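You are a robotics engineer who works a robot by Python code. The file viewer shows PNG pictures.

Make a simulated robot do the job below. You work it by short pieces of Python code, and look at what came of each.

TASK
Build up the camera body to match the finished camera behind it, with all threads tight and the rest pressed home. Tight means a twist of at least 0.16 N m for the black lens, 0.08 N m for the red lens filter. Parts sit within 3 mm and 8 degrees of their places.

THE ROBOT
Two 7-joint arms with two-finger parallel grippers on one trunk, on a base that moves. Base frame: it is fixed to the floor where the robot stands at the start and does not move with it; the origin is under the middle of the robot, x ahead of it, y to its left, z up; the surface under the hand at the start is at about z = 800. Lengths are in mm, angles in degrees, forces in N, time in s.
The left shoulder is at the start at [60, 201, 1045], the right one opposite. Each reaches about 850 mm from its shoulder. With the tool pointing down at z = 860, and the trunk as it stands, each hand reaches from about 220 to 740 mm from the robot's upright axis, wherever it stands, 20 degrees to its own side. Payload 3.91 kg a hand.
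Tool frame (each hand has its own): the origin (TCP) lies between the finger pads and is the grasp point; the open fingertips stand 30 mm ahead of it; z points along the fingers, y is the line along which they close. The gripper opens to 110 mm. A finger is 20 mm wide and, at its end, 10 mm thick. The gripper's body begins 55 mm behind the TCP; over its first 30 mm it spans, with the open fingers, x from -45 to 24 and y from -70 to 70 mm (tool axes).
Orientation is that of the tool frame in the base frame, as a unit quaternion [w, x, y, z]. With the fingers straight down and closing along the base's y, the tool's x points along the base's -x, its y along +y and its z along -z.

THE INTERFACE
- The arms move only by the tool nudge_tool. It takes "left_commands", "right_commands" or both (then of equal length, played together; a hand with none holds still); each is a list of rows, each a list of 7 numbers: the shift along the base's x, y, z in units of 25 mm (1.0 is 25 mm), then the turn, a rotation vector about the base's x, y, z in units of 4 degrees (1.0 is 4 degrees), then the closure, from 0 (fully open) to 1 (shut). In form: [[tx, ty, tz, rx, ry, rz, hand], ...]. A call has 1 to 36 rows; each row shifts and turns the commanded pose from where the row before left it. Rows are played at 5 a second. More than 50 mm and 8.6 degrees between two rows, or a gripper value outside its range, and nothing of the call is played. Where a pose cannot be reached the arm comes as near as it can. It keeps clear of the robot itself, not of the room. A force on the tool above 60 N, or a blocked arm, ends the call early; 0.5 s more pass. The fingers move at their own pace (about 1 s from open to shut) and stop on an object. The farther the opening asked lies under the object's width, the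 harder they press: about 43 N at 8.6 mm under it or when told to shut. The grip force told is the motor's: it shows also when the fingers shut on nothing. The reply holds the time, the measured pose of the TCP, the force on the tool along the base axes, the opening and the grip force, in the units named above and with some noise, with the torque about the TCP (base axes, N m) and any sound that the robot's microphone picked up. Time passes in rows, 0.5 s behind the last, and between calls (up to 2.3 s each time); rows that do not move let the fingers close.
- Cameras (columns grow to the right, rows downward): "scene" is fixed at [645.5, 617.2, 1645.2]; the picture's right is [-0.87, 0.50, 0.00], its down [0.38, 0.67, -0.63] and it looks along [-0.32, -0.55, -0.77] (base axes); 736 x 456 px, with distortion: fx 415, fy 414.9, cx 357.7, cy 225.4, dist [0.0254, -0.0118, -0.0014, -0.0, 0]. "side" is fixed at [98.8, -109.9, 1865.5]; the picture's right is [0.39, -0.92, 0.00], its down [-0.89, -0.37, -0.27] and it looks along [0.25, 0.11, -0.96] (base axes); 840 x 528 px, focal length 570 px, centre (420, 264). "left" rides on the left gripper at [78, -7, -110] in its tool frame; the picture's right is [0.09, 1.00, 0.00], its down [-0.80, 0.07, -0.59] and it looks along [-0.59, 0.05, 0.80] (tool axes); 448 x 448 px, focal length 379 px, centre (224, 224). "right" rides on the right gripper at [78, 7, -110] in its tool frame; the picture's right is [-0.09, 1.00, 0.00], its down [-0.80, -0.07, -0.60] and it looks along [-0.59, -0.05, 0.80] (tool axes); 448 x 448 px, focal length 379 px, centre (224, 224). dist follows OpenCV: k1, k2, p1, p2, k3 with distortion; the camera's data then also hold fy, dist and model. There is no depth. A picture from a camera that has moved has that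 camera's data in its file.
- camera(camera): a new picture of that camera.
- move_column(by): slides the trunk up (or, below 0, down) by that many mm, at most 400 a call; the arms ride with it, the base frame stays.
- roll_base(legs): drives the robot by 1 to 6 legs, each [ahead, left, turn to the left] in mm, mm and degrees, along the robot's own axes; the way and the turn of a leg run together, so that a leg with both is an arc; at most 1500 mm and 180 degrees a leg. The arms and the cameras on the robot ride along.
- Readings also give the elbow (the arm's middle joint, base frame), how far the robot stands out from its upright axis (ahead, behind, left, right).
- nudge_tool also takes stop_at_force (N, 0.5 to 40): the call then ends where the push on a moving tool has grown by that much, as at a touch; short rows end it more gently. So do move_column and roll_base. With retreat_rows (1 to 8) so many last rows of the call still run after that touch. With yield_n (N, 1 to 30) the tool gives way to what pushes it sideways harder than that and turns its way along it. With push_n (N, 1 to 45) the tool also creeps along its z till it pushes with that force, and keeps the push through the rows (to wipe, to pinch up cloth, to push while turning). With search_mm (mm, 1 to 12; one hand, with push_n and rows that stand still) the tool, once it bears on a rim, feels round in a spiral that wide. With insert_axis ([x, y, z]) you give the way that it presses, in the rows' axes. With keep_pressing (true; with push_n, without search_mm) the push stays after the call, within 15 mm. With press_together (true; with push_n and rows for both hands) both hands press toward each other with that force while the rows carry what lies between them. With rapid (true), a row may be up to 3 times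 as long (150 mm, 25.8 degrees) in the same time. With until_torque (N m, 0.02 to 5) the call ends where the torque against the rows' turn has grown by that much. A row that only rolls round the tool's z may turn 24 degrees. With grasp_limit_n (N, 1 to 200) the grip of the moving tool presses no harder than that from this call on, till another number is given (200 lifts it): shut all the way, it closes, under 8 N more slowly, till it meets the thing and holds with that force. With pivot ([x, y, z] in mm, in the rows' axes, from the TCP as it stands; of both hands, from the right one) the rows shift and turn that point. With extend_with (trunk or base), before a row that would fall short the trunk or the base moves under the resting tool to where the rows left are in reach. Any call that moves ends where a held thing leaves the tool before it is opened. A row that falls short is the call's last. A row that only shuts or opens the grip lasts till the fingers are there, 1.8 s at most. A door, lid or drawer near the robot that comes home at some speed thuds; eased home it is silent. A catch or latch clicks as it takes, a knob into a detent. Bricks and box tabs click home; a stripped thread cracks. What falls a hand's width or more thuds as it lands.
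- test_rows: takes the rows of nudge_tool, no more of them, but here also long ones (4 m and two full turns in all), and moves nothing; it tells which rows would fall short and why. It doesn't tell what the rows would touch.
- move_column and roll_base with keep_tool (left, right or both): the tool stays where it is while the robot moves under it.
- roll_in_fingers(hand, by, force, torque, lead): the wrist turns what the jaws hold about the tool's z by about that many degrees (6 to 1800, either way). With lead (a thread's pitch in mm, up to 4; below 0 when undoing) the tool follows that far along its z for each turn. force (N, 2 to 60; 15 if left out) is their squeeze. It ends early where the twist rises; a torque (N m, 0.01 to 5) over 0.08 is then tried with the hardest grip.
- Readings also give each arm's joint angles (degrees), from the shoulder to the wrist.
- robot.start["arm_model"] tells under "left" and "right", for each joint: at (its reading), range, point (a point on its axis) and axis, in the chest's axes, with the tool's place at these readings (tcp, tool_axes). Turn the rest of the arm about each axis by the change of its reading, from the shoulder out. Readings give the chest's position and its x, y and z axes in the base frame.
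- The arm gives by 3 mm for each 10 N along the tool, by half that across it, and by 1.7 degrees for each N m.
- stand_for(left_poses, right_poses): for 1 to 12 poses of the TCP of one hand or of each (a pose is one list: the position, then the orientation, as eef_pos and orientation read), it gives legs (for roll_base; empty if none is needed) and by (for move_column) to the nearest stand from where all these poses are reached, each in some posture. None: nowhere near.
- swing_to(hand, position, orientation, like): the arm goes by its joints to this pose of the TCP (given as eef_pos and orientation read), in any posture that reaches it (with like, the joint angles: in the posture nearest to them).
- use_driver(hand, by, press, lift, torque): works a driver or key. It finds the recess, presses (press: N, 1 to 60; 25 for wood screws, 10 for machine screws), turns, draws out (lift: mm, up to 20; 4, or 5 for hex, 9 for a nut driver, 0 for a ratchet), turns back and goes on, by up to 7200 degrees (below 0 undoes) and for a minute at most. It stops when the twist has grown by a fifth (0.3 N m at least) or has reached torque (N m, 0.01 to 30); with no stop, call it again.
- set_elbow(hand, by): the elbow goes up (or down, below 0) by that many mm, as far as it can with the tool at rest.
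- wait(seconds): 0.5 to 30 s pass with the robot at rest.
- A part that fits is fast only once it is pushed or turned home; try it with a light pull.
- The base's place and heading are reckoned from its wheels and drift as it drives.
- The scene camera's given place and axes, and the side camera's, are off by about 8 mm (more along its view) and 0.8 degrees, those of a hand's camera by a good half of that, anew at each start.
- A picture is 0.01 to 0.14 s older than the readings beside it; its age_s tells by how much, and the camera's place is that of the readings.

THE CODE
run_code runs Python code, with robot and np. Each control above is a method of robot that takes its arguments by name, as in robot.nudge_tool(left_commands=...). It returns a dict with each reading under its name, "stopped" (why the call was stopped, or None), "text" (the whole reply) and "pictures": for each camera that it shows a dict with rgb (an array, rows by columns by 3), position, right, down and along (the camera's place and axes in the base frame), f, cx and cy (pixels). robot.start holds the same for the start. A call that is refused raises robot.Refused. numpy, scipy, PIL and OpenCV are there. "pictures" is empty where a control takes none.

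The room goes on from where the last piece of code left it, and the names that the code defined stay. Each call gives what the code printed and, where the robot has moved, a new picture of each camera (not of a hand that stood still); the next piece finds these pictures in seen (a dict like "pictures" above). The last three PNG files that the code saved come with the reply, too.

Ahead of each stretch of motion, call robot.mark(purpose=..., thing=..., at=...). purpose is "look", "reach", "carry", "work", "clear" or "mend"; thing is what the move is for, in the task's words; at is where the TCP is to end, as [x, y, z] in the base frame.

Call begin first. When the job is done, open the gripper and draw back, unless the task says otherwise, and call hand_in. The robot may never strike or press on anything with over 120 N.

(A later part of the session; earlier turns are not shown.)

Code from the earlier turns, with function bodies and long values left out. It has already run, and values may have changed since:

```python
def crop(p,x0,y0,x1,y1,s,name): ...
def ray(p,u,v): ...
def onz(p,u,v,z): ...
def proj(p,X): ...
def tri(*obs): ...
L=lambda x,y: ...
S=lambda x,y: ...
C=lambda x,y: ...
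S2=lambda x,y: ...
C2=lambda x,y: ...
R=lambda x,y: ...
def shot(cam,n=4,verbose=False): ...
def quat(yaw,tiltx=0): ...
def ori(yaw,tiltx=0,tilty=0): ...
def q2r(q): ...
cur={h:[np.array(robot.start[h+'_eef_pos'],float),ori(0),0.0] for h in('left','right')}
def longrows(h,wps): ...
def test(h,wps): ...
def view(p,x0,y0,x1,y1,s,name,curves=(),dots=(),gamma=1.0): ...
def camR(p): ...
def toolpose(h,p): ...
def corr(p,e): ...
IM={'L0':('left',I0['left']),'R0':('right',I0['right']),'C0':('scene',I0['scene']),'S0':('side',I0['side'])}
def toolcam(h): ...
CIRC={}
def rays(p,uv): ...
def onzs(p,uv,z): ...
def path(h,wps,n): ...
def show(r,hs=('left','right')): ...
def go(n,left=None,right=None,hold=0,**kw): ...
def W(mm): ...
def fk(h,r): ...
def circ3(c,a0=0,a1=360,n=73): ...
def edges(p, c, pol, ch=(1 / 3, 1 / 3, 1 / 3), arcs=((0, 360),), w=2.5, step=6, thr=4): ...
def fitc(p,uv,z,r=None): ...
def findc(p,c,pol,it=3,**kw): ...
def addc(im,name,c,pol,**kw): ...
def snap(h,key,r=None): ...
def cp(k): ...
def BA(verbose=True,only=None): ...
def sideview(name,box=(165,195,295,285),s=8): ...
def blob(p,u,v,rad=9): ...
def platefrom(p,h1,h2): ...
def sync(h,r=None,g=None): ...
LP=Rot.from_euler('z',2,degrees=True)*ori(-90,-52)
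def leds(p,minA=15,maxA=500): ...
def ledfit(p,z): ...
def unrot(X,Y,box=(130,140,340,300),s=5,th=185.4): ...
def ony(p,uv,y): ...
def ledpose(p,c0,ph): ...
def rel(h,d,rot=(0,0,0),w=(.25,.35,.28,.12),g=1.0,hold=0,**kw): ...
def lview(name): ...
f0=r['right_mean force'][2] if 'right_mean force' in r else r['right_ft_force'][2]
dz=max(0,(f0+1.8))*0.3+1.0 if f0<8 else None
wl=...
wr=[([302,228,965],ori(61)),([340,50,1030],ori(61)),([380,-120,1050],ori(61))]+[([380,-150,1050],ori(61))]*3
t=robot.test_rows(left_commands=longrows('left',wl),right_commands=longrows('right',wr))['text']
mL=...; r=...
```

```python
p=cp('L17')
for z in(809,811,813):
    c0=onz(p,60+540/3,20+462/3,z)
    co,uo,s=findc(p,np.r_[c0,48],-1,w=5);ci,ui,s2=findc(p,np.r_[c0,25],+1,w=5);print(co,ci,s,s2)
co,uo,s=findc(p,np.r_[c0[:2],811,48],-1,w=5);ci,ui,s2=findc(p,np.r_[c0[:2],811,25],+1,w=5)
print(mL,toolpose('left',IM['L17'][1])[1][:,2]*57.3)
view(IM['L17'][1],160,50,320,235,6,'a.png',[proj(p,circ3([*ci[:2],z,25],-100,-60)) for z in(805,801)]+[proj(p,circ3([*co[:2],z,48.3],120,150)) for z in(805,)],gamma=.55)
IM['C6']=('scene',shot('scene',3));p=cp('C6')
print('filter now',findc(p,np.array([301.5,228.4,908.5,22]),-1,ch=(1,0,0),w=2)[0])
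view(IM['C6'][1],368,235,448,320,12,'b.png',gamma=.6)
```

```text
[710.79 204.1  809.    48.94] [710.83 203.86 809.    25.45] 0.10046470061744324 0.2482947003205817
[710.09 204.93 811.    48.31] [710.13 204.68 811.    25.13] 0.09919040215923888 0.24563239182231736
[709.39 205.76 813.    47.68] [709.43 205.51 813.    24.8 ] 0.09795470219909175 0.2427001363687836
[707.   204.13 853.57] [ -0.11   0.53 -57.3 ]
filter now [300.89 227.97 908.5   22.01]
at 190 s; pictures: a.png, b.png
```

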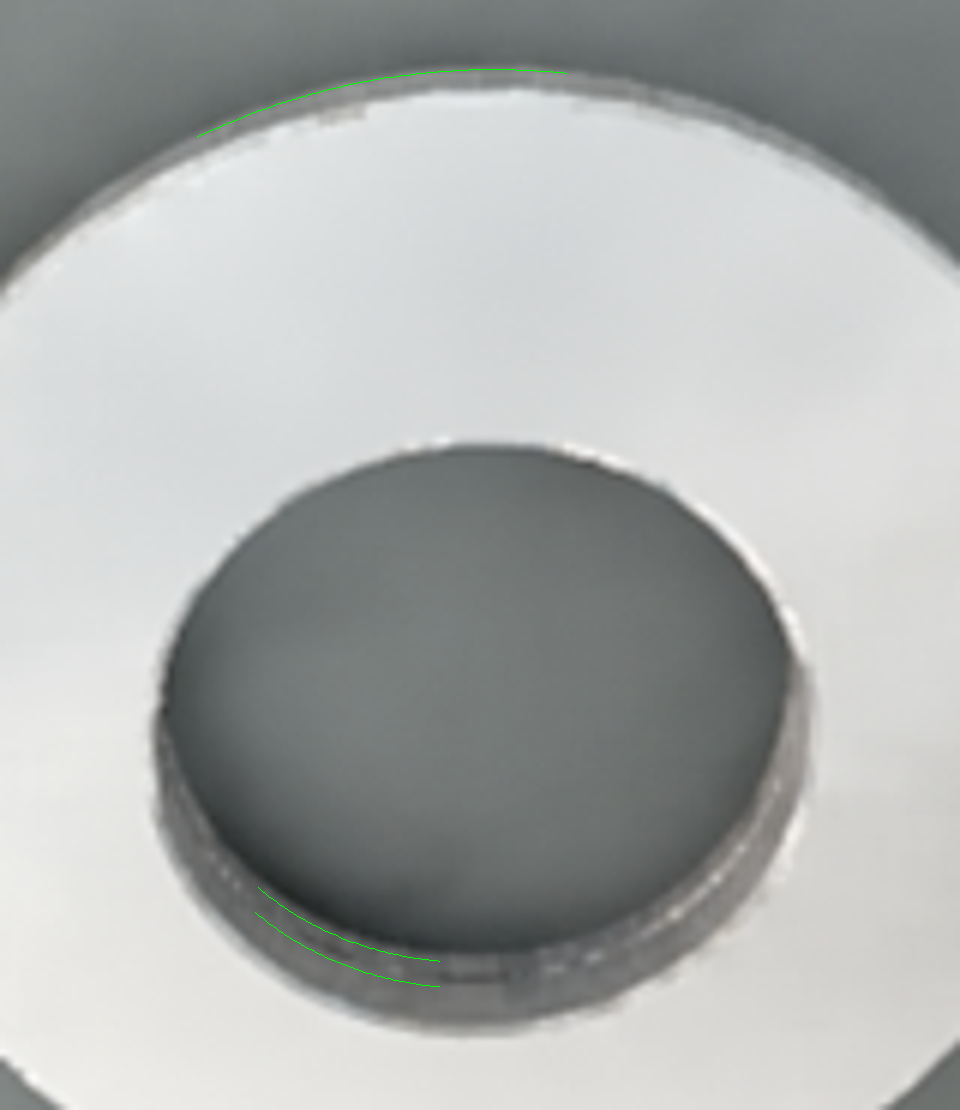

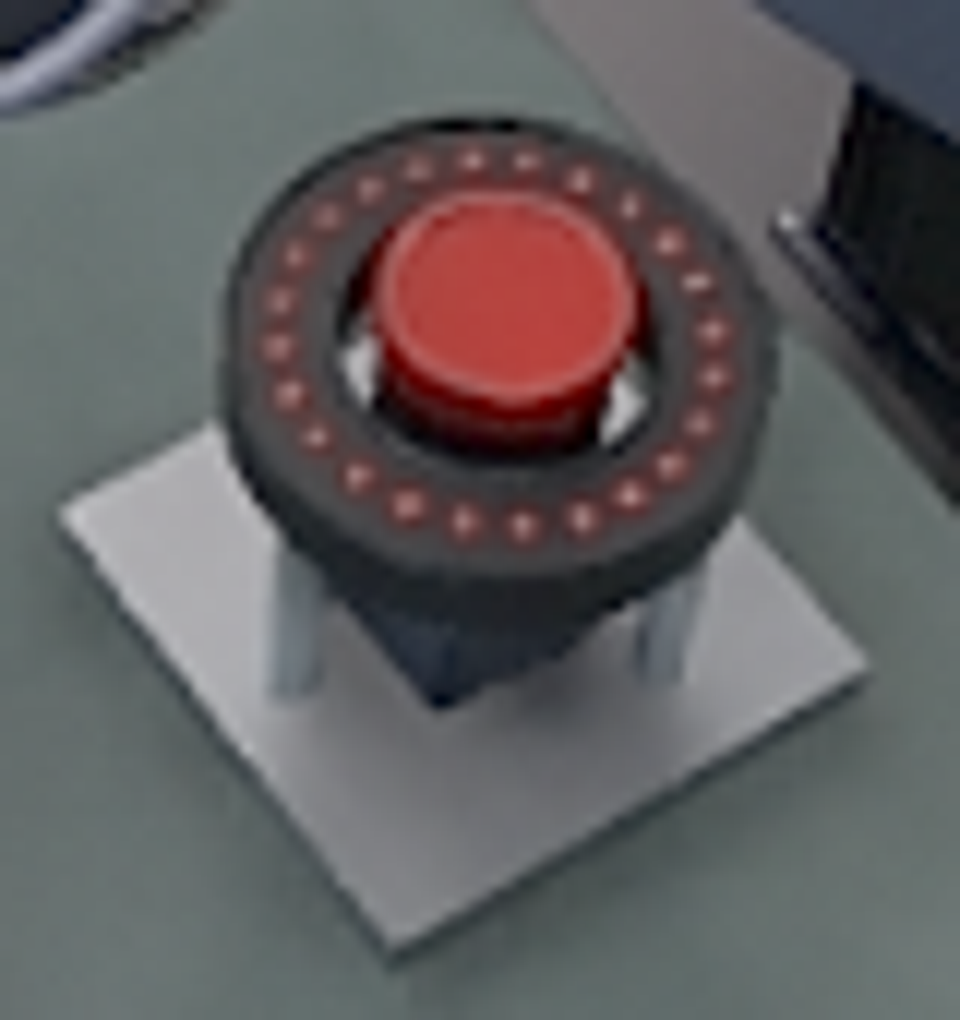

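```python
sync('left',g=0.0);cur['left'][0]=mL.copy()
rows,new=path('left',[([709.8,204.5,845],ori(-60),0),([710,204.6,834.5],ori(-60),0)],4)
t=robot.test_rows(left_commands=rows)['text'];print(t)
if 'every row' in t:
    r=robot.nudge_tool(left_commands=rows,stop_at_force=8);show(r,['left'])
    mL=snap('left','L18');p=cp('L18')
    for z in(809,811):
        print(findc(p,np.array([710.3,204.6,z,48.4]),-1,w=6,arcs=((50,190),(230,260),(-20,10)))[0],findc(p,np.array([710.3,204.6,z,25.2]),+1,w=6)[0])
    print(mL)
```

```text
every row is in reach
t: 191.6
left_eef_pos: [710.6, 204.4, 835.1]
left_orientation: [0.0, 0.502, 0.865, 0.0]
left_ft_force: [0.8, -0.1, -0.3]
left_ft_torque: [-0.01, 0.01, 0.03]
left_gripper_width: 107.8
left_grasp_force: 0.0
left_joint angles: [-1.4, 85.4, -20.7, 10.7, 0.7, 84.1, -60.6]
left joints allow a turn about the tool's z of: [110.0, -230.0]
L18 cam-tcp [709.09 205.82 834.29] eef [710.6 204.4 835.1] fk [707.36 203.79 835.62]
[710.83 204.15 809.    49.11] [710.67 203.79 809.    25.63]
[710.07 205.13 811.    48.39] [709.92 204.77 811.    25.26]
[709.84 205.11 834.69]
at 192 s; pictures: scene, left, side
```

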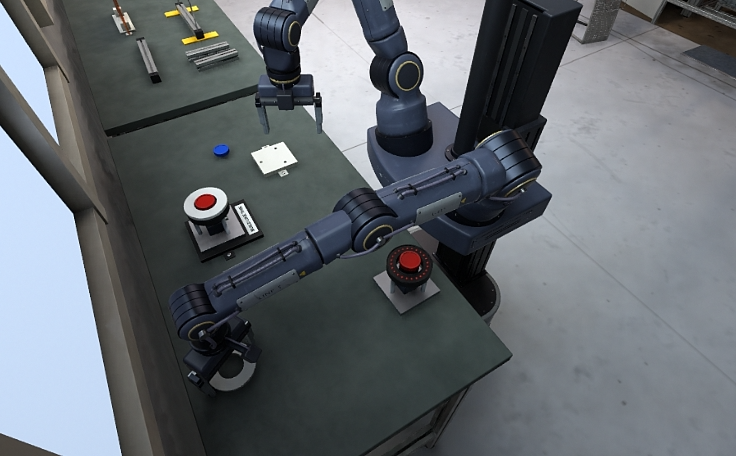

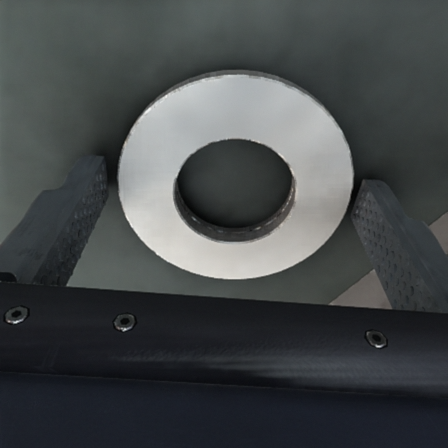

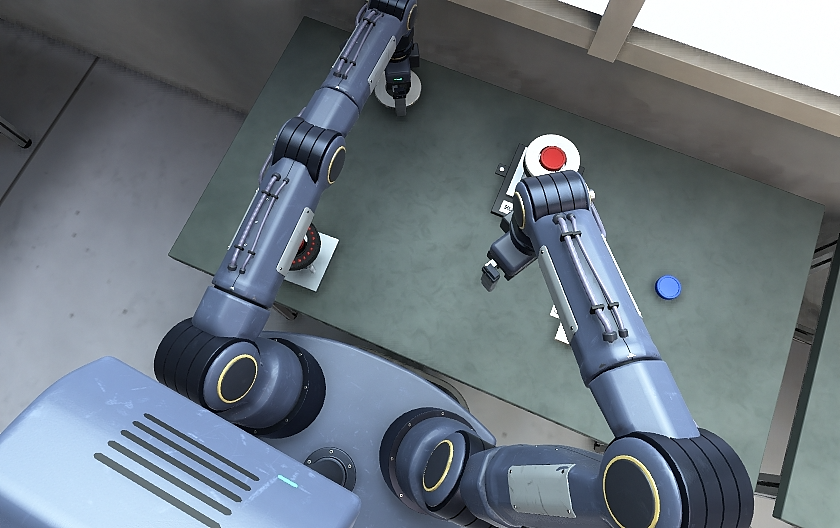

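```python
r=robot.nudge_tool(left_commands=[[0,0,-.7/25,0,0,0,W(103)],[0,0,0,0,0,0,1]],grasp_limit_n=40);show(r,['left'])
mL=snap('left','L19');zd=mL[2]
if 93<r['left_gripper_width']<100:
    sync('left',g=1.0);cur['left'][0]=mL+[-1,-.5,.5]
    robot.mark(purpose='carry',thing='white diffuser ring',at=[301.2,228.2,925])
    r=go(22,left=[([702,205,858],ori(-60),1),([520,215,955],ori(-60),1),([320,227,972],ori(-60),1),([301.3,228.2,962],ori(-60),1),([301.3,228.2,951],ori(-60),1)],hold=2)
    mL=snap('left','L20');p=cp('L20');z=810.6+mL[2]-zd
    print(findc(p,np.array([*mL[:2],z,48.4]),-1,w=4,arcs=((50,190),(230,360)))[0],findc(p,np.array([*mL[:2],z,25.2]),+1,w=4,ch=(0,.5,.5))[0])
    print('filter',findc(p,np.array([301.3,228.2,908.5,22]),-1,ch=(1,-1,0),arcs=((220,380),),w=5)[0],mL)
    view(IM['L20'][1],100,40,370,300,4,'a.png',[proj(p,circ3([301.3,228.2,908.5,22])),proj(p,circ3([301.3,228.2,893,49],60,180))],gamma=.7)
```

```text
t: 192.9
left_eef_pos: [710.6, 203.9, 834.9]
left_orientation: [0.0, 0.502, 0.865, 0.0]
left_ft_force: [0.2, 0.0, 2.0]
left_ft_torque: [0.0, -0.05, -0.02]
left_gripper_width: 95.1
left_grasp_force: 42.7
left_joint angles: [-1.3, 85.7, -20.7, 9.9, 0.7, 84.5, -60.6]
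left joints allow a turn about the tool's z of: [110.0, -230.0]
L19 cam-tcp [709.81 205.08 833.04] eef [710.6 203.9 834.9] fk [707.84 203.7  836.61]
t: 198.4
left_eef_pos: [301.1, 229.3, 949.0]
left_orientation: [-0.001, 0.499, 0.866, -0.002]
left_ft_force: [0.6, 0.1, -0.9]
left_mean force: [0.07, -0.09, -0.46]
left_ft_torque: [0.03, 0.0, -0.02]
left_gripper_width: 95.0
left_grasp_force: 42.9
left_joint angles: [-36.1, 4.9, -34.8, 131.9, -23.7, 47.2, -41.6]
left joints allow a turn about the tool's z of: [130.0, -310.0]
L20 cam-tcp [301.35 230.26 948.23] eef [301.1 229.3 949. ] fk [298.68 228.37 949.67]
[301.05 229.75 925.24  48.32] [300.98 229.79 925.24  25.  ]
filter [300.97 227.55 908.5   22.44] [301.23 229.78 948.61]
at 198 s; pictures: scene, left, side, a.png
```

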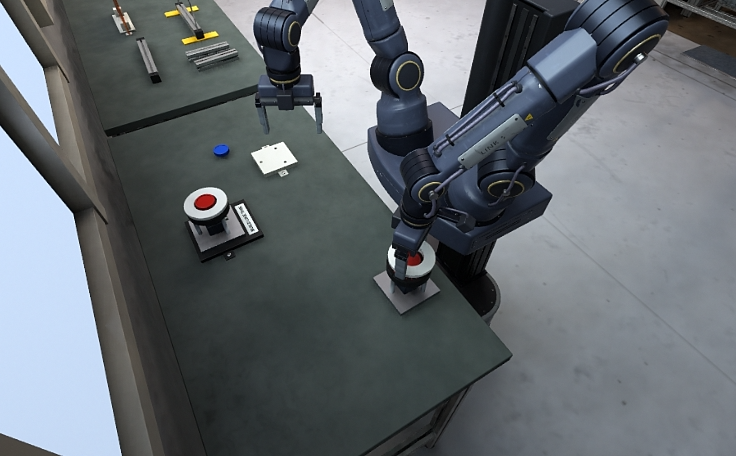

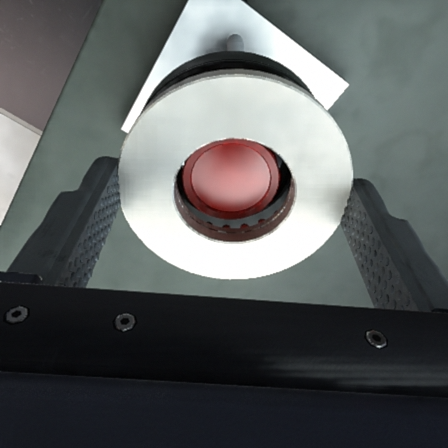

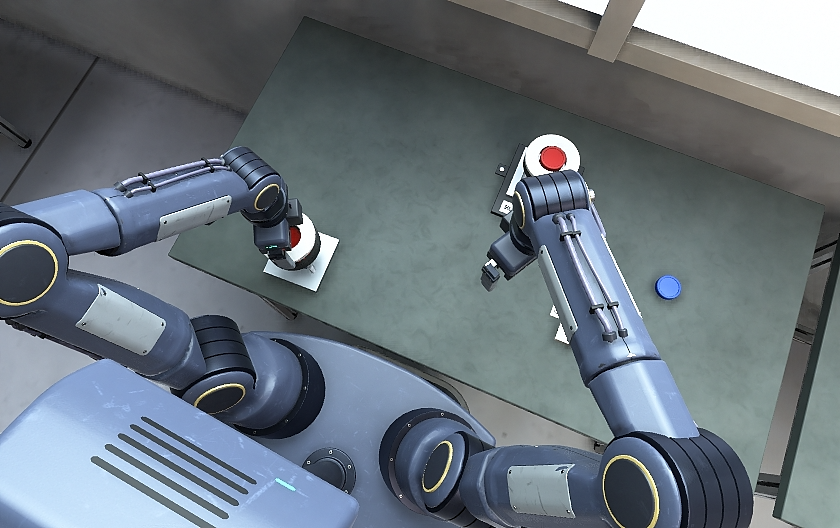

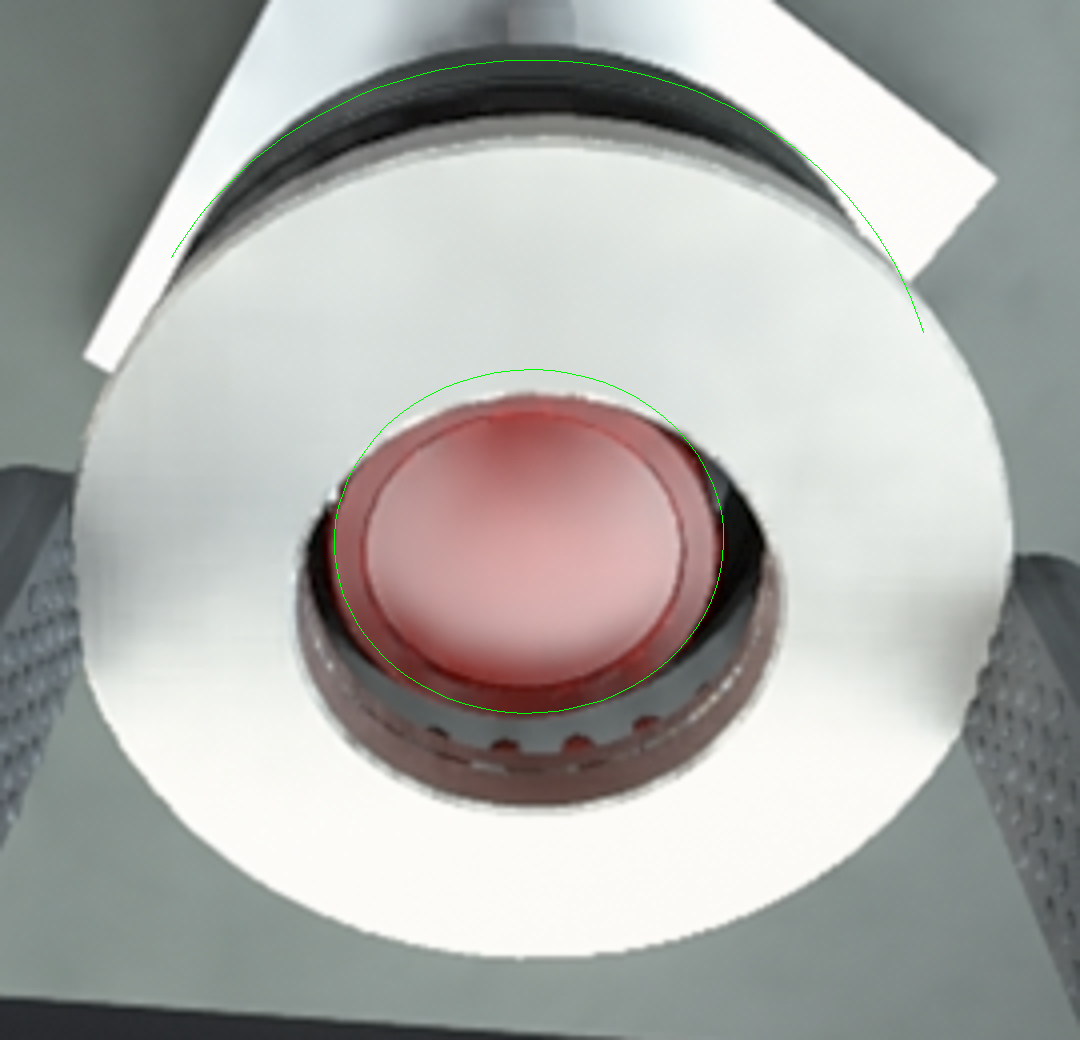

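```python
r=robot.nudge_tool(left_commands=[[0,-1.6/25,-2/25,0,0,0,1],[0,-.6/25,-5/25,0,0,0,1],[0,0,-6/25,0,0,0,1],[0,0,-4/25,0,0,0,1]],stop_at_force=6);show(r,['left'])
mL=snap('left','L21');p=cp('L21');z=810.6+mL[2]-zd
print(findc(p,np.array([*mL[:2],z,48.4]),-1,w=4,arcs=((50,190),(230,360)))[0],findc(p,np.array([*mL[:2],z,25.2]),+1,w=4,ch=(0,.5,.5))[0])
cf,uf,s=findc(p,np.array([*mL[:2],908.5,22]),-1,ch=(1,0,0),w=4);print('filter',cf,s,mL)
view(IM['L21'][1],150,110,320,270,6,'a.png',[],[uf],gamma=.7)
```

```text
t: 199.7
left_eef_pos: [302.1, 227.4, 932.1]
left_orientation: [-0.001, 0.499, 0.867, -0.002]
left_ft_force: [0.0, -0.9, 0.0]
left_ft_torque: [-0.01, 0.02, 0.0]
left_gripper_width: 95.0
left_grasp_force: 42.6
left_joint angles: [-34.7, 8.3, -35.0, 133.2, -22.9, 42.5, -42.4]
left joints allow a turn about the tool's z of: [130.0, -310.0]
L21 cam-tcp [301.82 227.2  931.99] eef [302.1 227.4 932.1] fk [298.54 226.05 932.81]
[301.77 227.32 908.68  48.33] [301.7  227.33 908.68  24.95]
filter [301.97 226.84 908.5   21.79] 0.0712896699698333 [301.96 227.3  932.05]
at 200 s; pictures: scene, left, side, a.png
```

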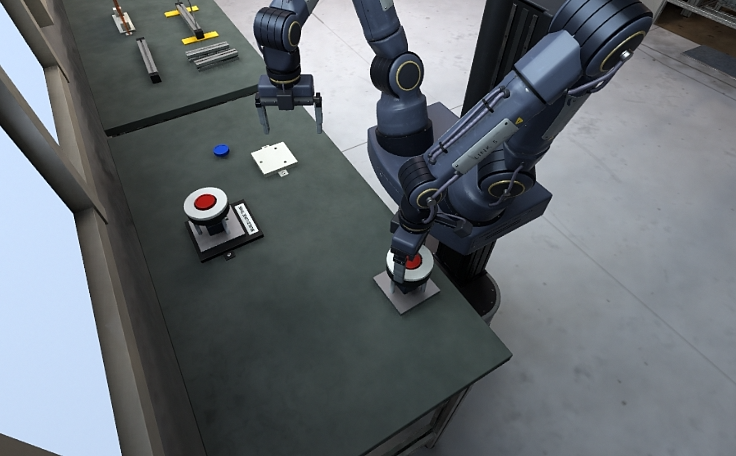

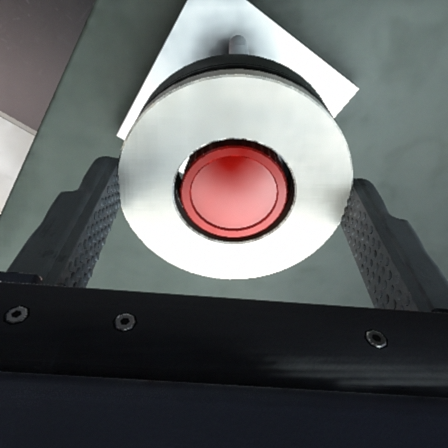

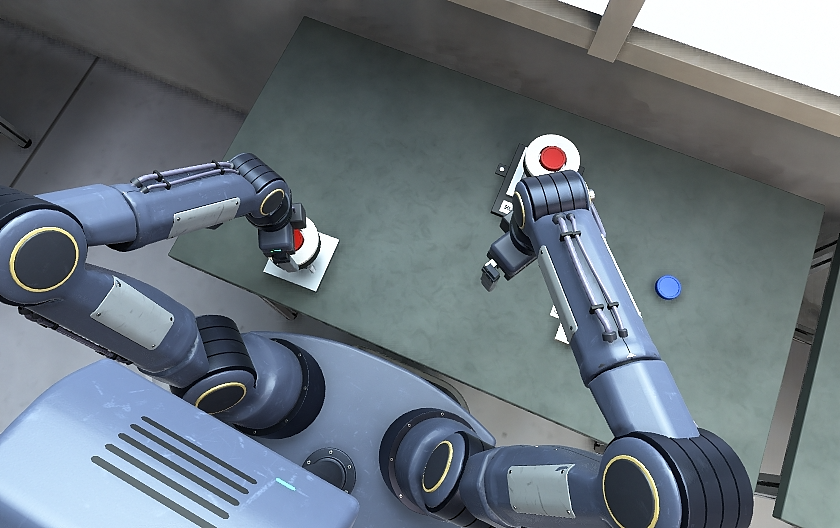

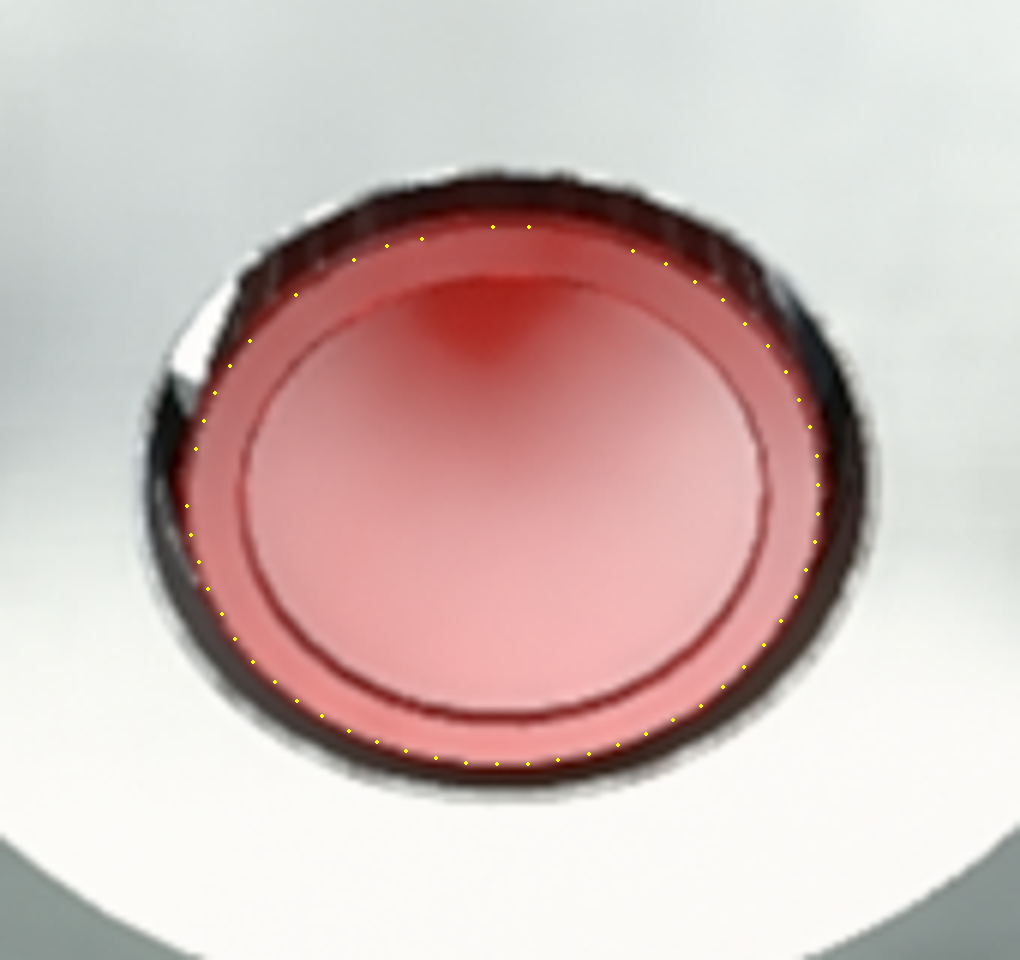

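```python
r=rel('left',[0,-.45,-2],w=(.6,.4),hold=6,push_n=5)
def dcheck(key):
    m=snap('left',key);p=cp(key);z=810.6+m[2]-zd
    print(findc(p,np.array([*m[:2],z,48.4]),-1,w=4,arcs=((50,190),(230,360)))[0])
    cf,uf,s=findc(p,np.array([*m[:2],908.9,22]),-1,ch=(1,-1,0),w=4);print('filter',cf,s,m)
    view(IM[key][1],110,30,370,290,4,'a.png',[],[],gamma=.7)
dcheck('L22')
```

```text
t: 201.4
left_eef_pos: [301.4, 227.5, 928.5]
left_orientation: [-0.002, 0.499, 0.866, -0.002]
left_ft_force: [-1.8, 2.6, 2.1]
left_mean force: [-0.43, 1.13, 4.5]
left_ft_torque: [0.08, 0.01, -0.03]
left_gripper_width: 95.0
left_grasp_force: 42.8
left_joint angles: [-34.3, 9.2, -34.9, 133.5, -22.7, 41.3, -42.6]
left joints allow a turn about the tool's z of: [130.0, -310.0]
heard: snap
L22 cam-tcp [301.73 226.69 926.89] eef [301.4 227.5 928.5] fk [298.19 225.36 928.7 ]
[301.37 227.26 904.32  48.28]
filter [301.07 227.38 908.9   22.19] 0.13277430579809288 [301.56 227.1  927.69]
at 201 s; pictures: scene, left, side, a.png
```

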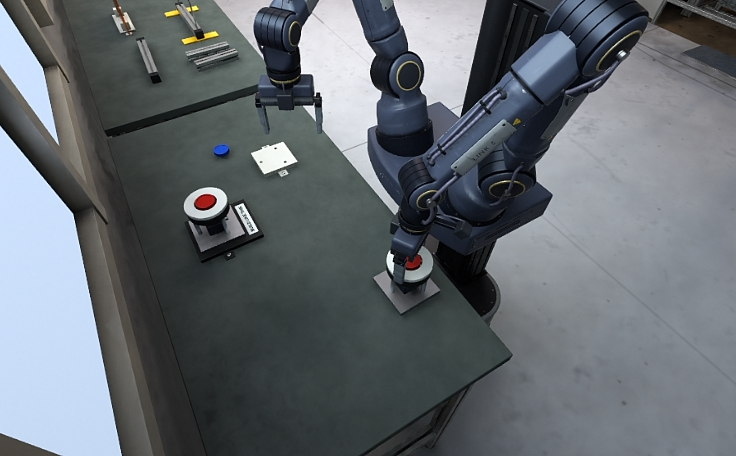

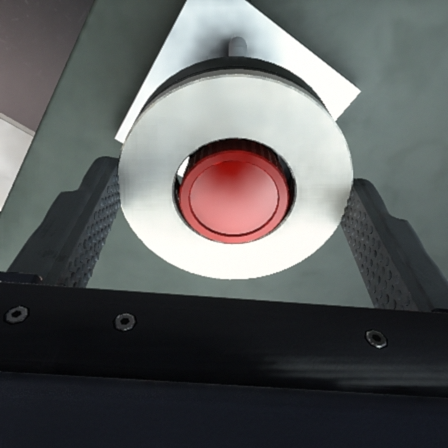

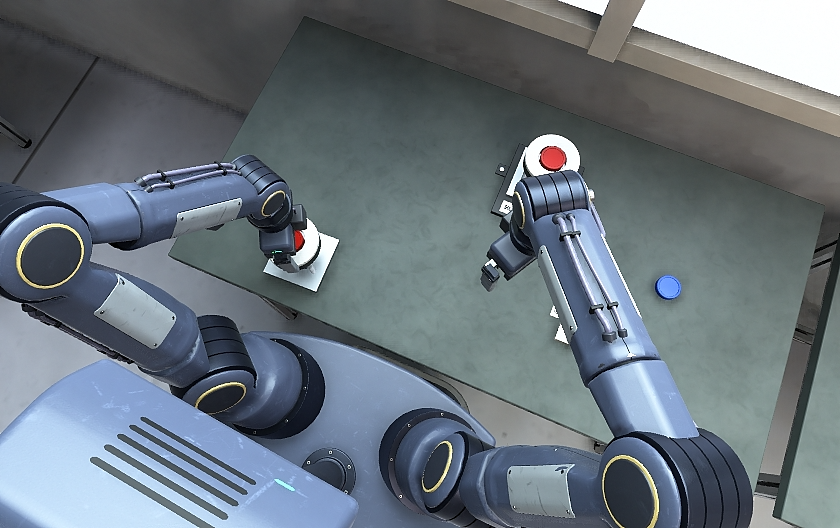

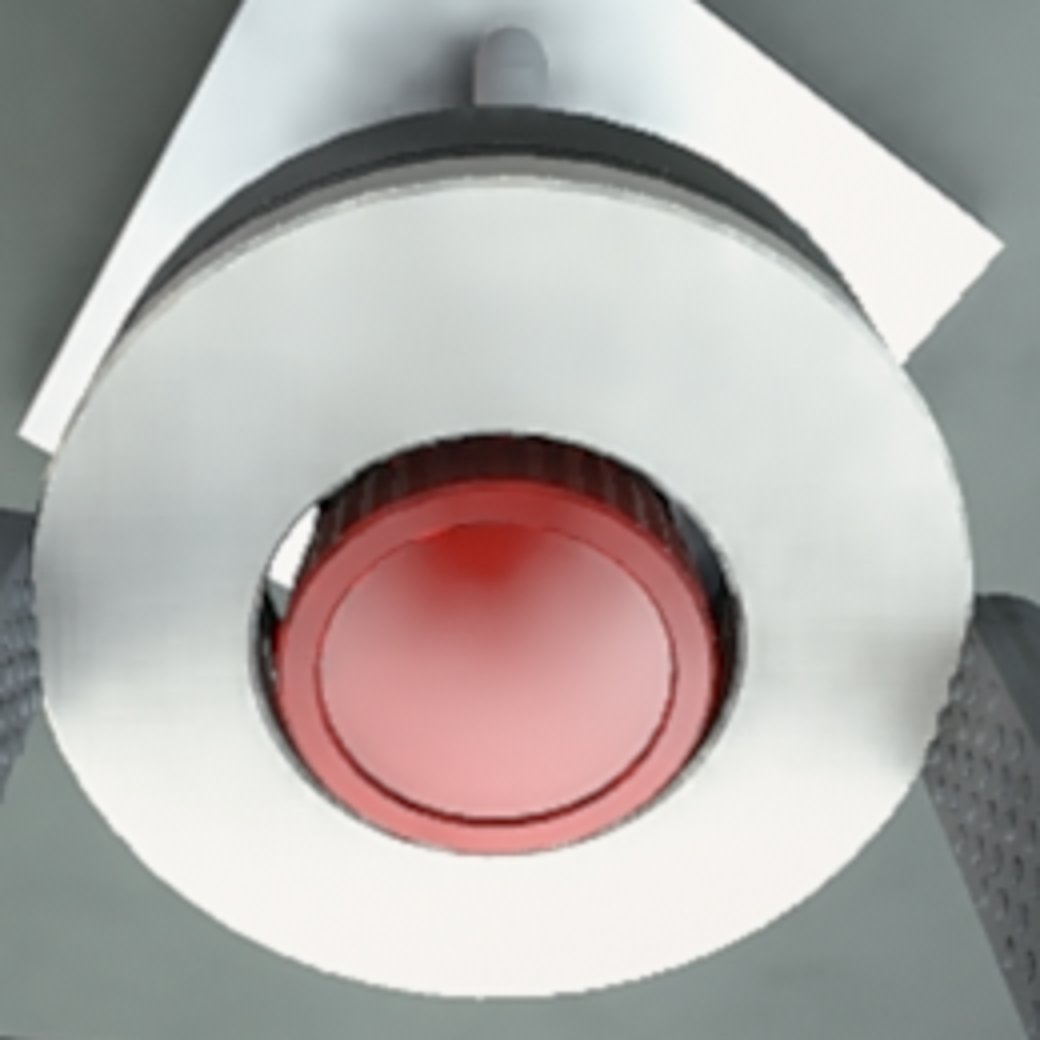

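```python
robot.mark(purpose='work',thing='white diffuser ring',at=[301.4,227.5,925])
r=robot.nudge_tool(left_commands=[[0,0,0,0,0,0,1]]*8,push_n=20);show(r,['left'])
dcheck('L23')
```

```text
t: 203.5
left_eef_pos: [300.5, 225.1, 926.8]
left_orientation: [-0.002, 0.499, 0.866, -0.001]
left_ft_force: [-1.1, 2.7, 20.0]
left_mean force: [-1.14, 1.88, 17.88]
left_ft_torque: [0.09, 0.06, 0.0]
left_gripper_width: 95.0
left_grasp_force: 42.4
left_joint angles: [-34.0, 9.5, -34.9, 133.5, -22.7, 40.9, -42.7]
left joints allow a turn about the tool's z of: [130.0, -310.0]
L23 cam-tcp [300.78 226.9  925.91] eef [300.5 225.1 926.8] fk [299.58 227.32 928.23]
[300.43 226.15 902.98  48.3 ]
filter [299.95 226.73 908.9   22.02] 0.12238564144955964 [300.64 226.   926.35]
at 204 s; pictures: scene, side, a.png
```

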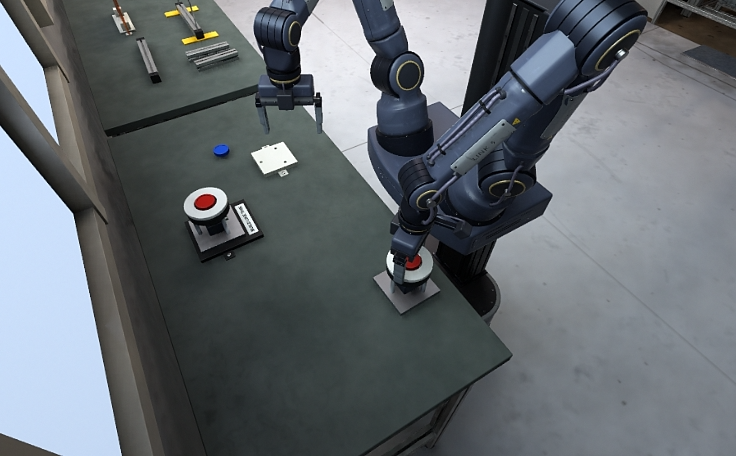

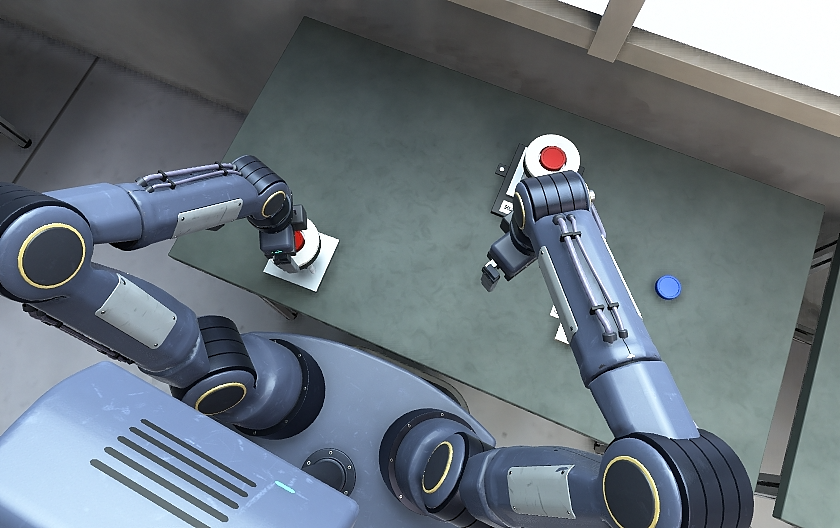

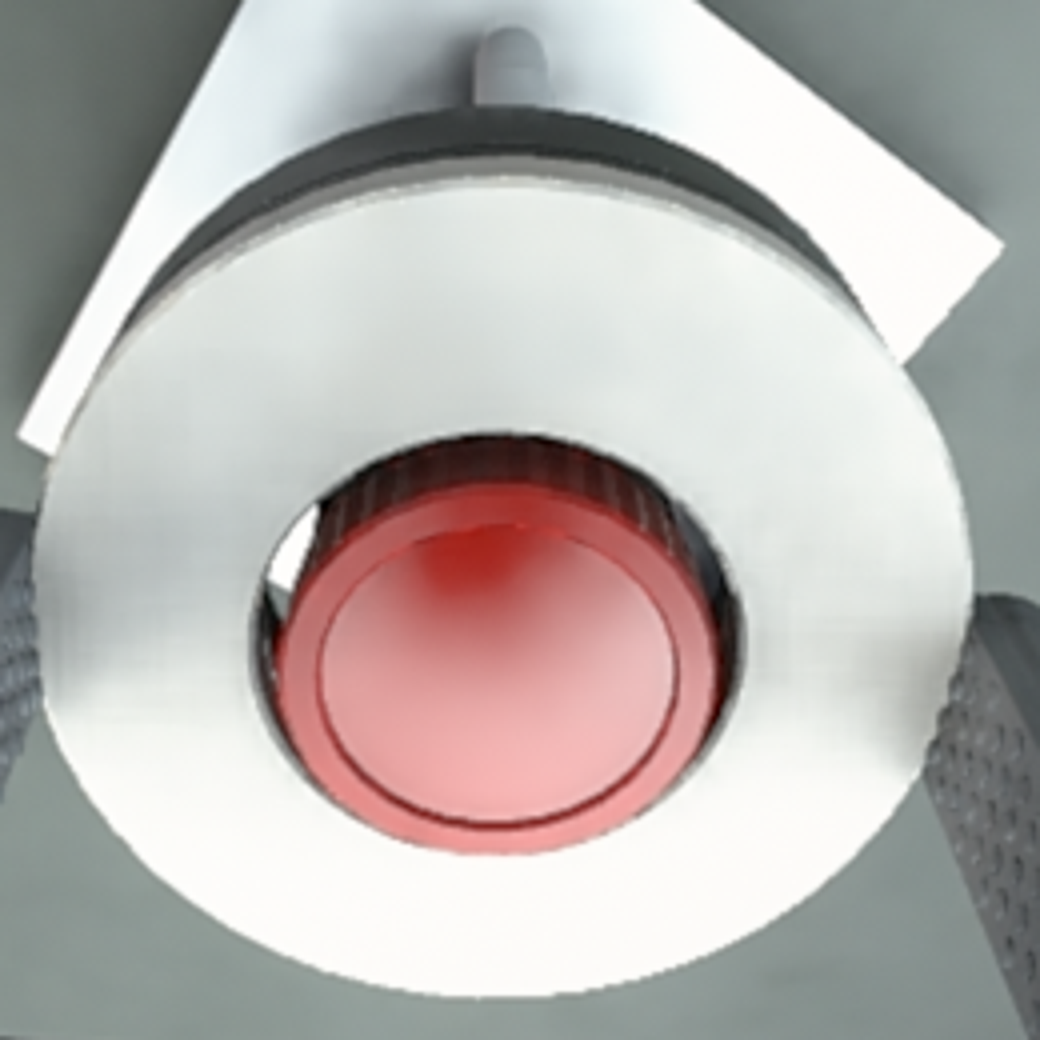

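```python
r=robot.nudge_tool(left_commands=[[0,0,0,0,0,0,1]]*7,push_n=2,insert_axis=[0,0,1]);show(r,['left'])
dcheck('L24')
r=robot.wait(seconds=0.5);print(r['left_ft_force'],r['left_eef_pos'])
```

```text
t: 205.2
left_eef_pos: [302.3, 226.0, 935.6]
left_orientation: [-0.001, 0.499, 0.866, -0.002]
left_ft_force: [0.6, 0.9, -0.4]
left_mean force: [-0.54, 0.39, 1.07]
left_ft_torque: [0.01, 0.0, -0.01]
left_gripper_width: 95.0
left_grasp_force: 42.5
left_joint angles: [-34.8, 7.8, -34.5, 133.0, -23.1, 43.2, -41.9]
left joints allow a turn about the tool's z of: [130.0, -310.0]
heard: pop
L24 cam-tcp [301.78 224.66 934.86] eef [302.3 226.  935.6] fk [300.28 225.37 936.29]
[301.85 225.26 911.86  48.33]
filter [301.83 225.62 908.9   22.2 ] 0.20167527445583935 [302.04 225.33 935.23]
[0.0, 0.8, 0.0] [302.4, 226.0, 935.6]
at 206 s; pictures: scene, left, side, a.png
```

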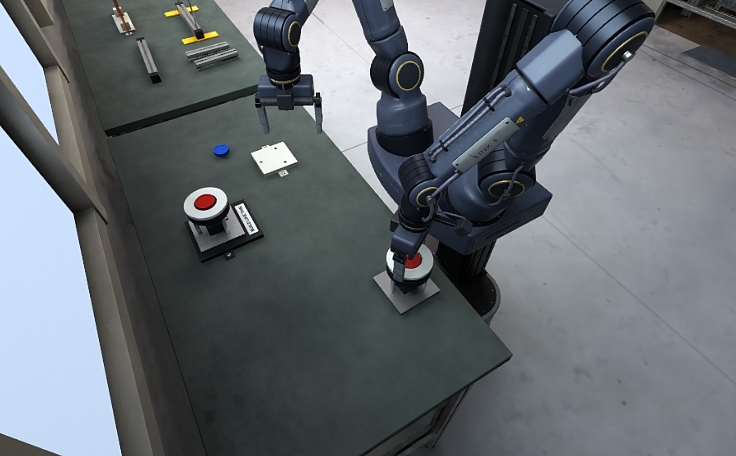

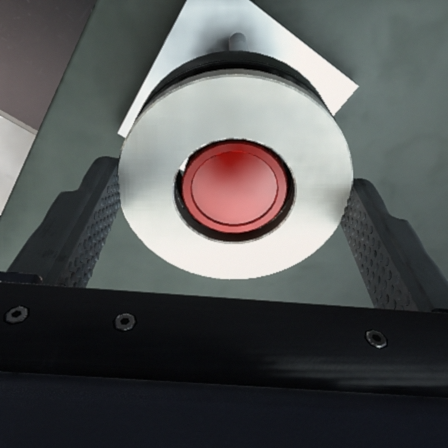

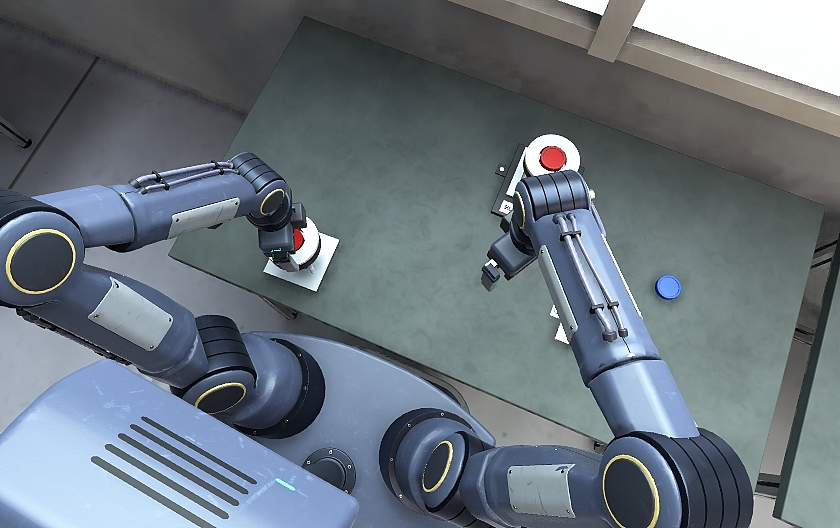

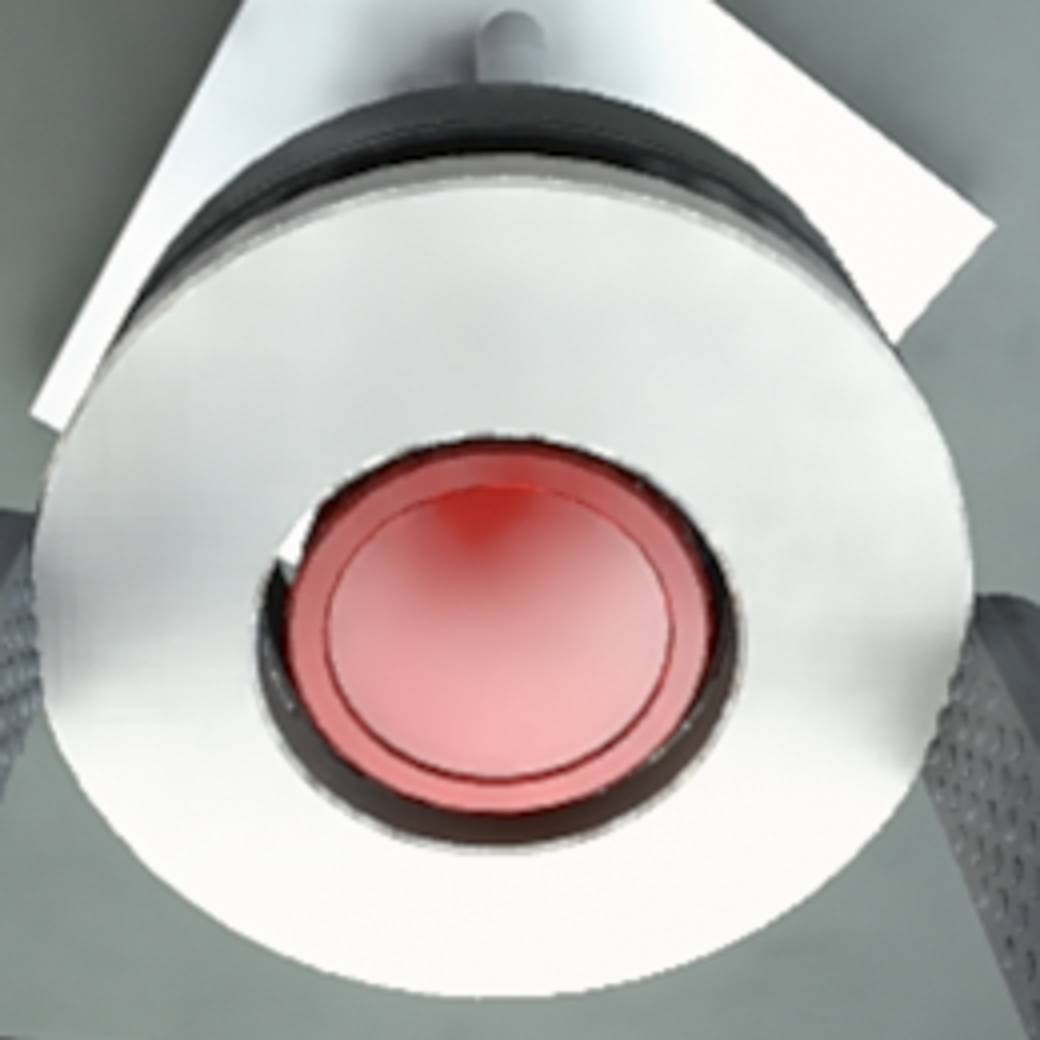

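```python
def heights(imk,c,zpl):
    p=cp(imk);out={}
    for nm_,z,rr,kw in(('filter',zpl+96.5,22,dict(pol=-1,ch=(1,0,0))),('diff',zpl+91,48.4,dict(pol=-1,ch=(1/3,1/3,1/3)))):
        if nm_=='filter': kw=dict(pol=-1,ch=(1,-1,0))
        cc,uv,s=findc(p,np.array([*c,z,rr]),w=1.5,**kw);out[nm_]=(cc,uv)
    d=out['filter'][0][:3]-p['position'];hd=d[:2]/np.linalg.norm(d[:2]);k=np.linalg.norm(d[:2])/-d[2]
    e=out['filter'][0][:2]-out['diff'][0][:2]
    print(imk,out['filter'][0],out['diff'][0],'filter above diffuser',round(5.5+e@hd/k,2));return out
for k in('C0','C3','C6','S0','S3','S4'): o=heights(k,[619,-141],823.2)
p=cp('L15')
for nm_,(X,Y) in {'dtop':(100,136),'dbot':(75,189),'rbot':(75,297),'legfoot':(138,640)}.items():
    u,v=448-X/8,320-Y/8;print(nm_,ony(p,(u,v),-141+(28 if nm_!='legfoot' else 0)))
view(IM['L15'][1],400,265,448,310,20,None,gamma=.8).rotate(180).save('a.png')
```

```text
C0 [ 618.89 -140.96  919.7    22.15] [ 618.76 -142.21  914.2    48.69] filter above diffuser 4.31
C3 [ 618.89 -140.92  919.7    22.15] [ 618.78 -142.21  914.2    48.69] filter above diffuser 4.27
C6 [ 618.89 -140.96  919.7    22.11] [ 618.76 -142.29  914.2    48.64] filter above diffuser 4.24
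S0 [ 619.07 -140.51  919.7    22.49] [ 619.34 -140.79  914.2    49.  ] filter above diffuser 4.98
S3 [ 619.1  -140.57  919.7    22.46] [ 619.42 -140.77  914.2    48.97] filter above diffuser 4.9
S4 [ 619.07 -140.51  919.7    22.48] [ 619.46 -140.75  914.2    48.94] filter above diffuser 4.78
dtop [ 653.45 -113.    917.59]
dbot [ 657.77 -113.    907.46]
rbot [ 656.58 -113.    887.43]
legfoot [ 658.91 -141.    823.26]
at 206 s; pictures: a.png
```

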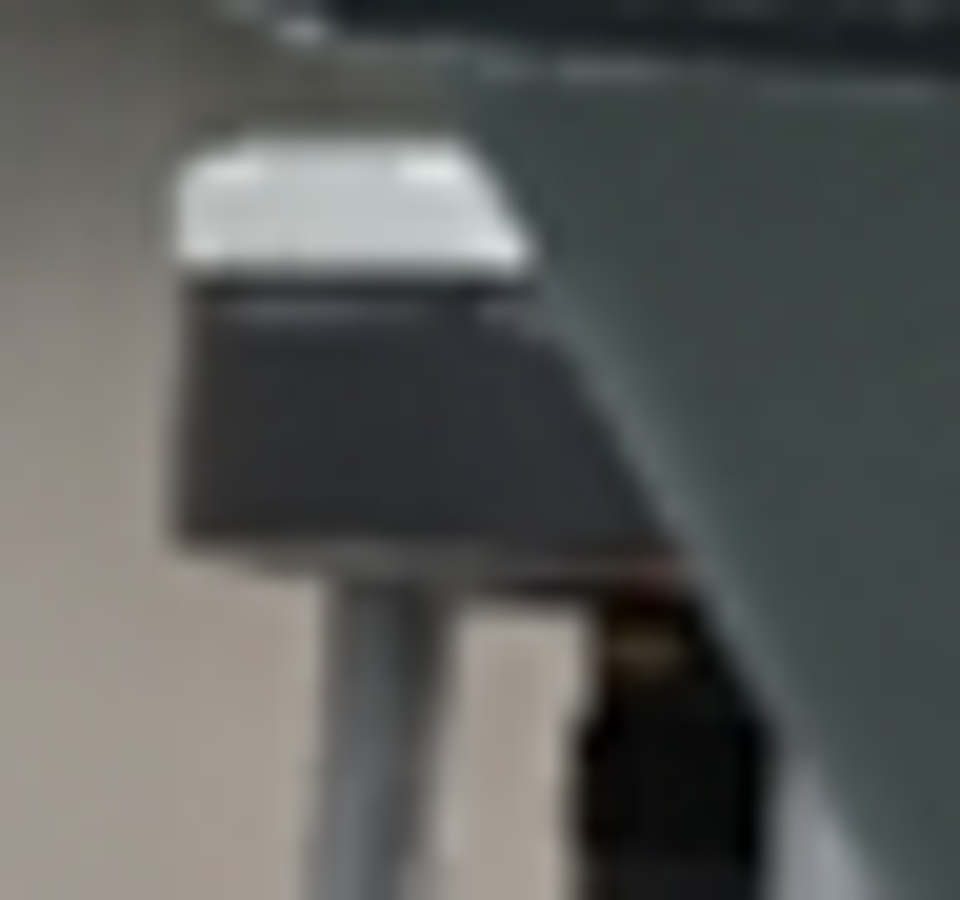

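```python
robot.mark(purpose='mend',thing='white diffuser ring',at=[302,225.5,927])
r=rel('left',[0,0,-5.5],w=(.55,.45),hold=8,push_n=12)
dcheck('L25')
```

```text
t: 207.9
left_eef_pos: [301.1, 225.4, 928.4]
left_orientation: [-0.002, 0.499, 0.867, -0.001]
left_ft_force: [-1.2, 1.2, 12.0]
left_mean force: [-1.01, 1.53, 12.92]
left_ft_torque: [0.04, 0.02, 0.02]
left_gripper_width: 95.0
left_grasp_force: 42.8
left_joint angles: [-33.8, 9.4, -34.6, 133.5, -22.8, 40.9, -42.4]
left joints allow a turn about the tool's z of: [130.0, -310.0]
heard: snap
L25 cam-tcp [300.24 227.55 926.82] eef [301.1 225.4 928.4] fk [300.22 225.84 928.53]
[300.64 226.58 904.24  48.3 ]
filter [300.56 226.5  908.9   22.25] 0.1261220302604847 [300.67 226.47 927.61]
at 208 s; pictures: scene, left, side, a.png
```

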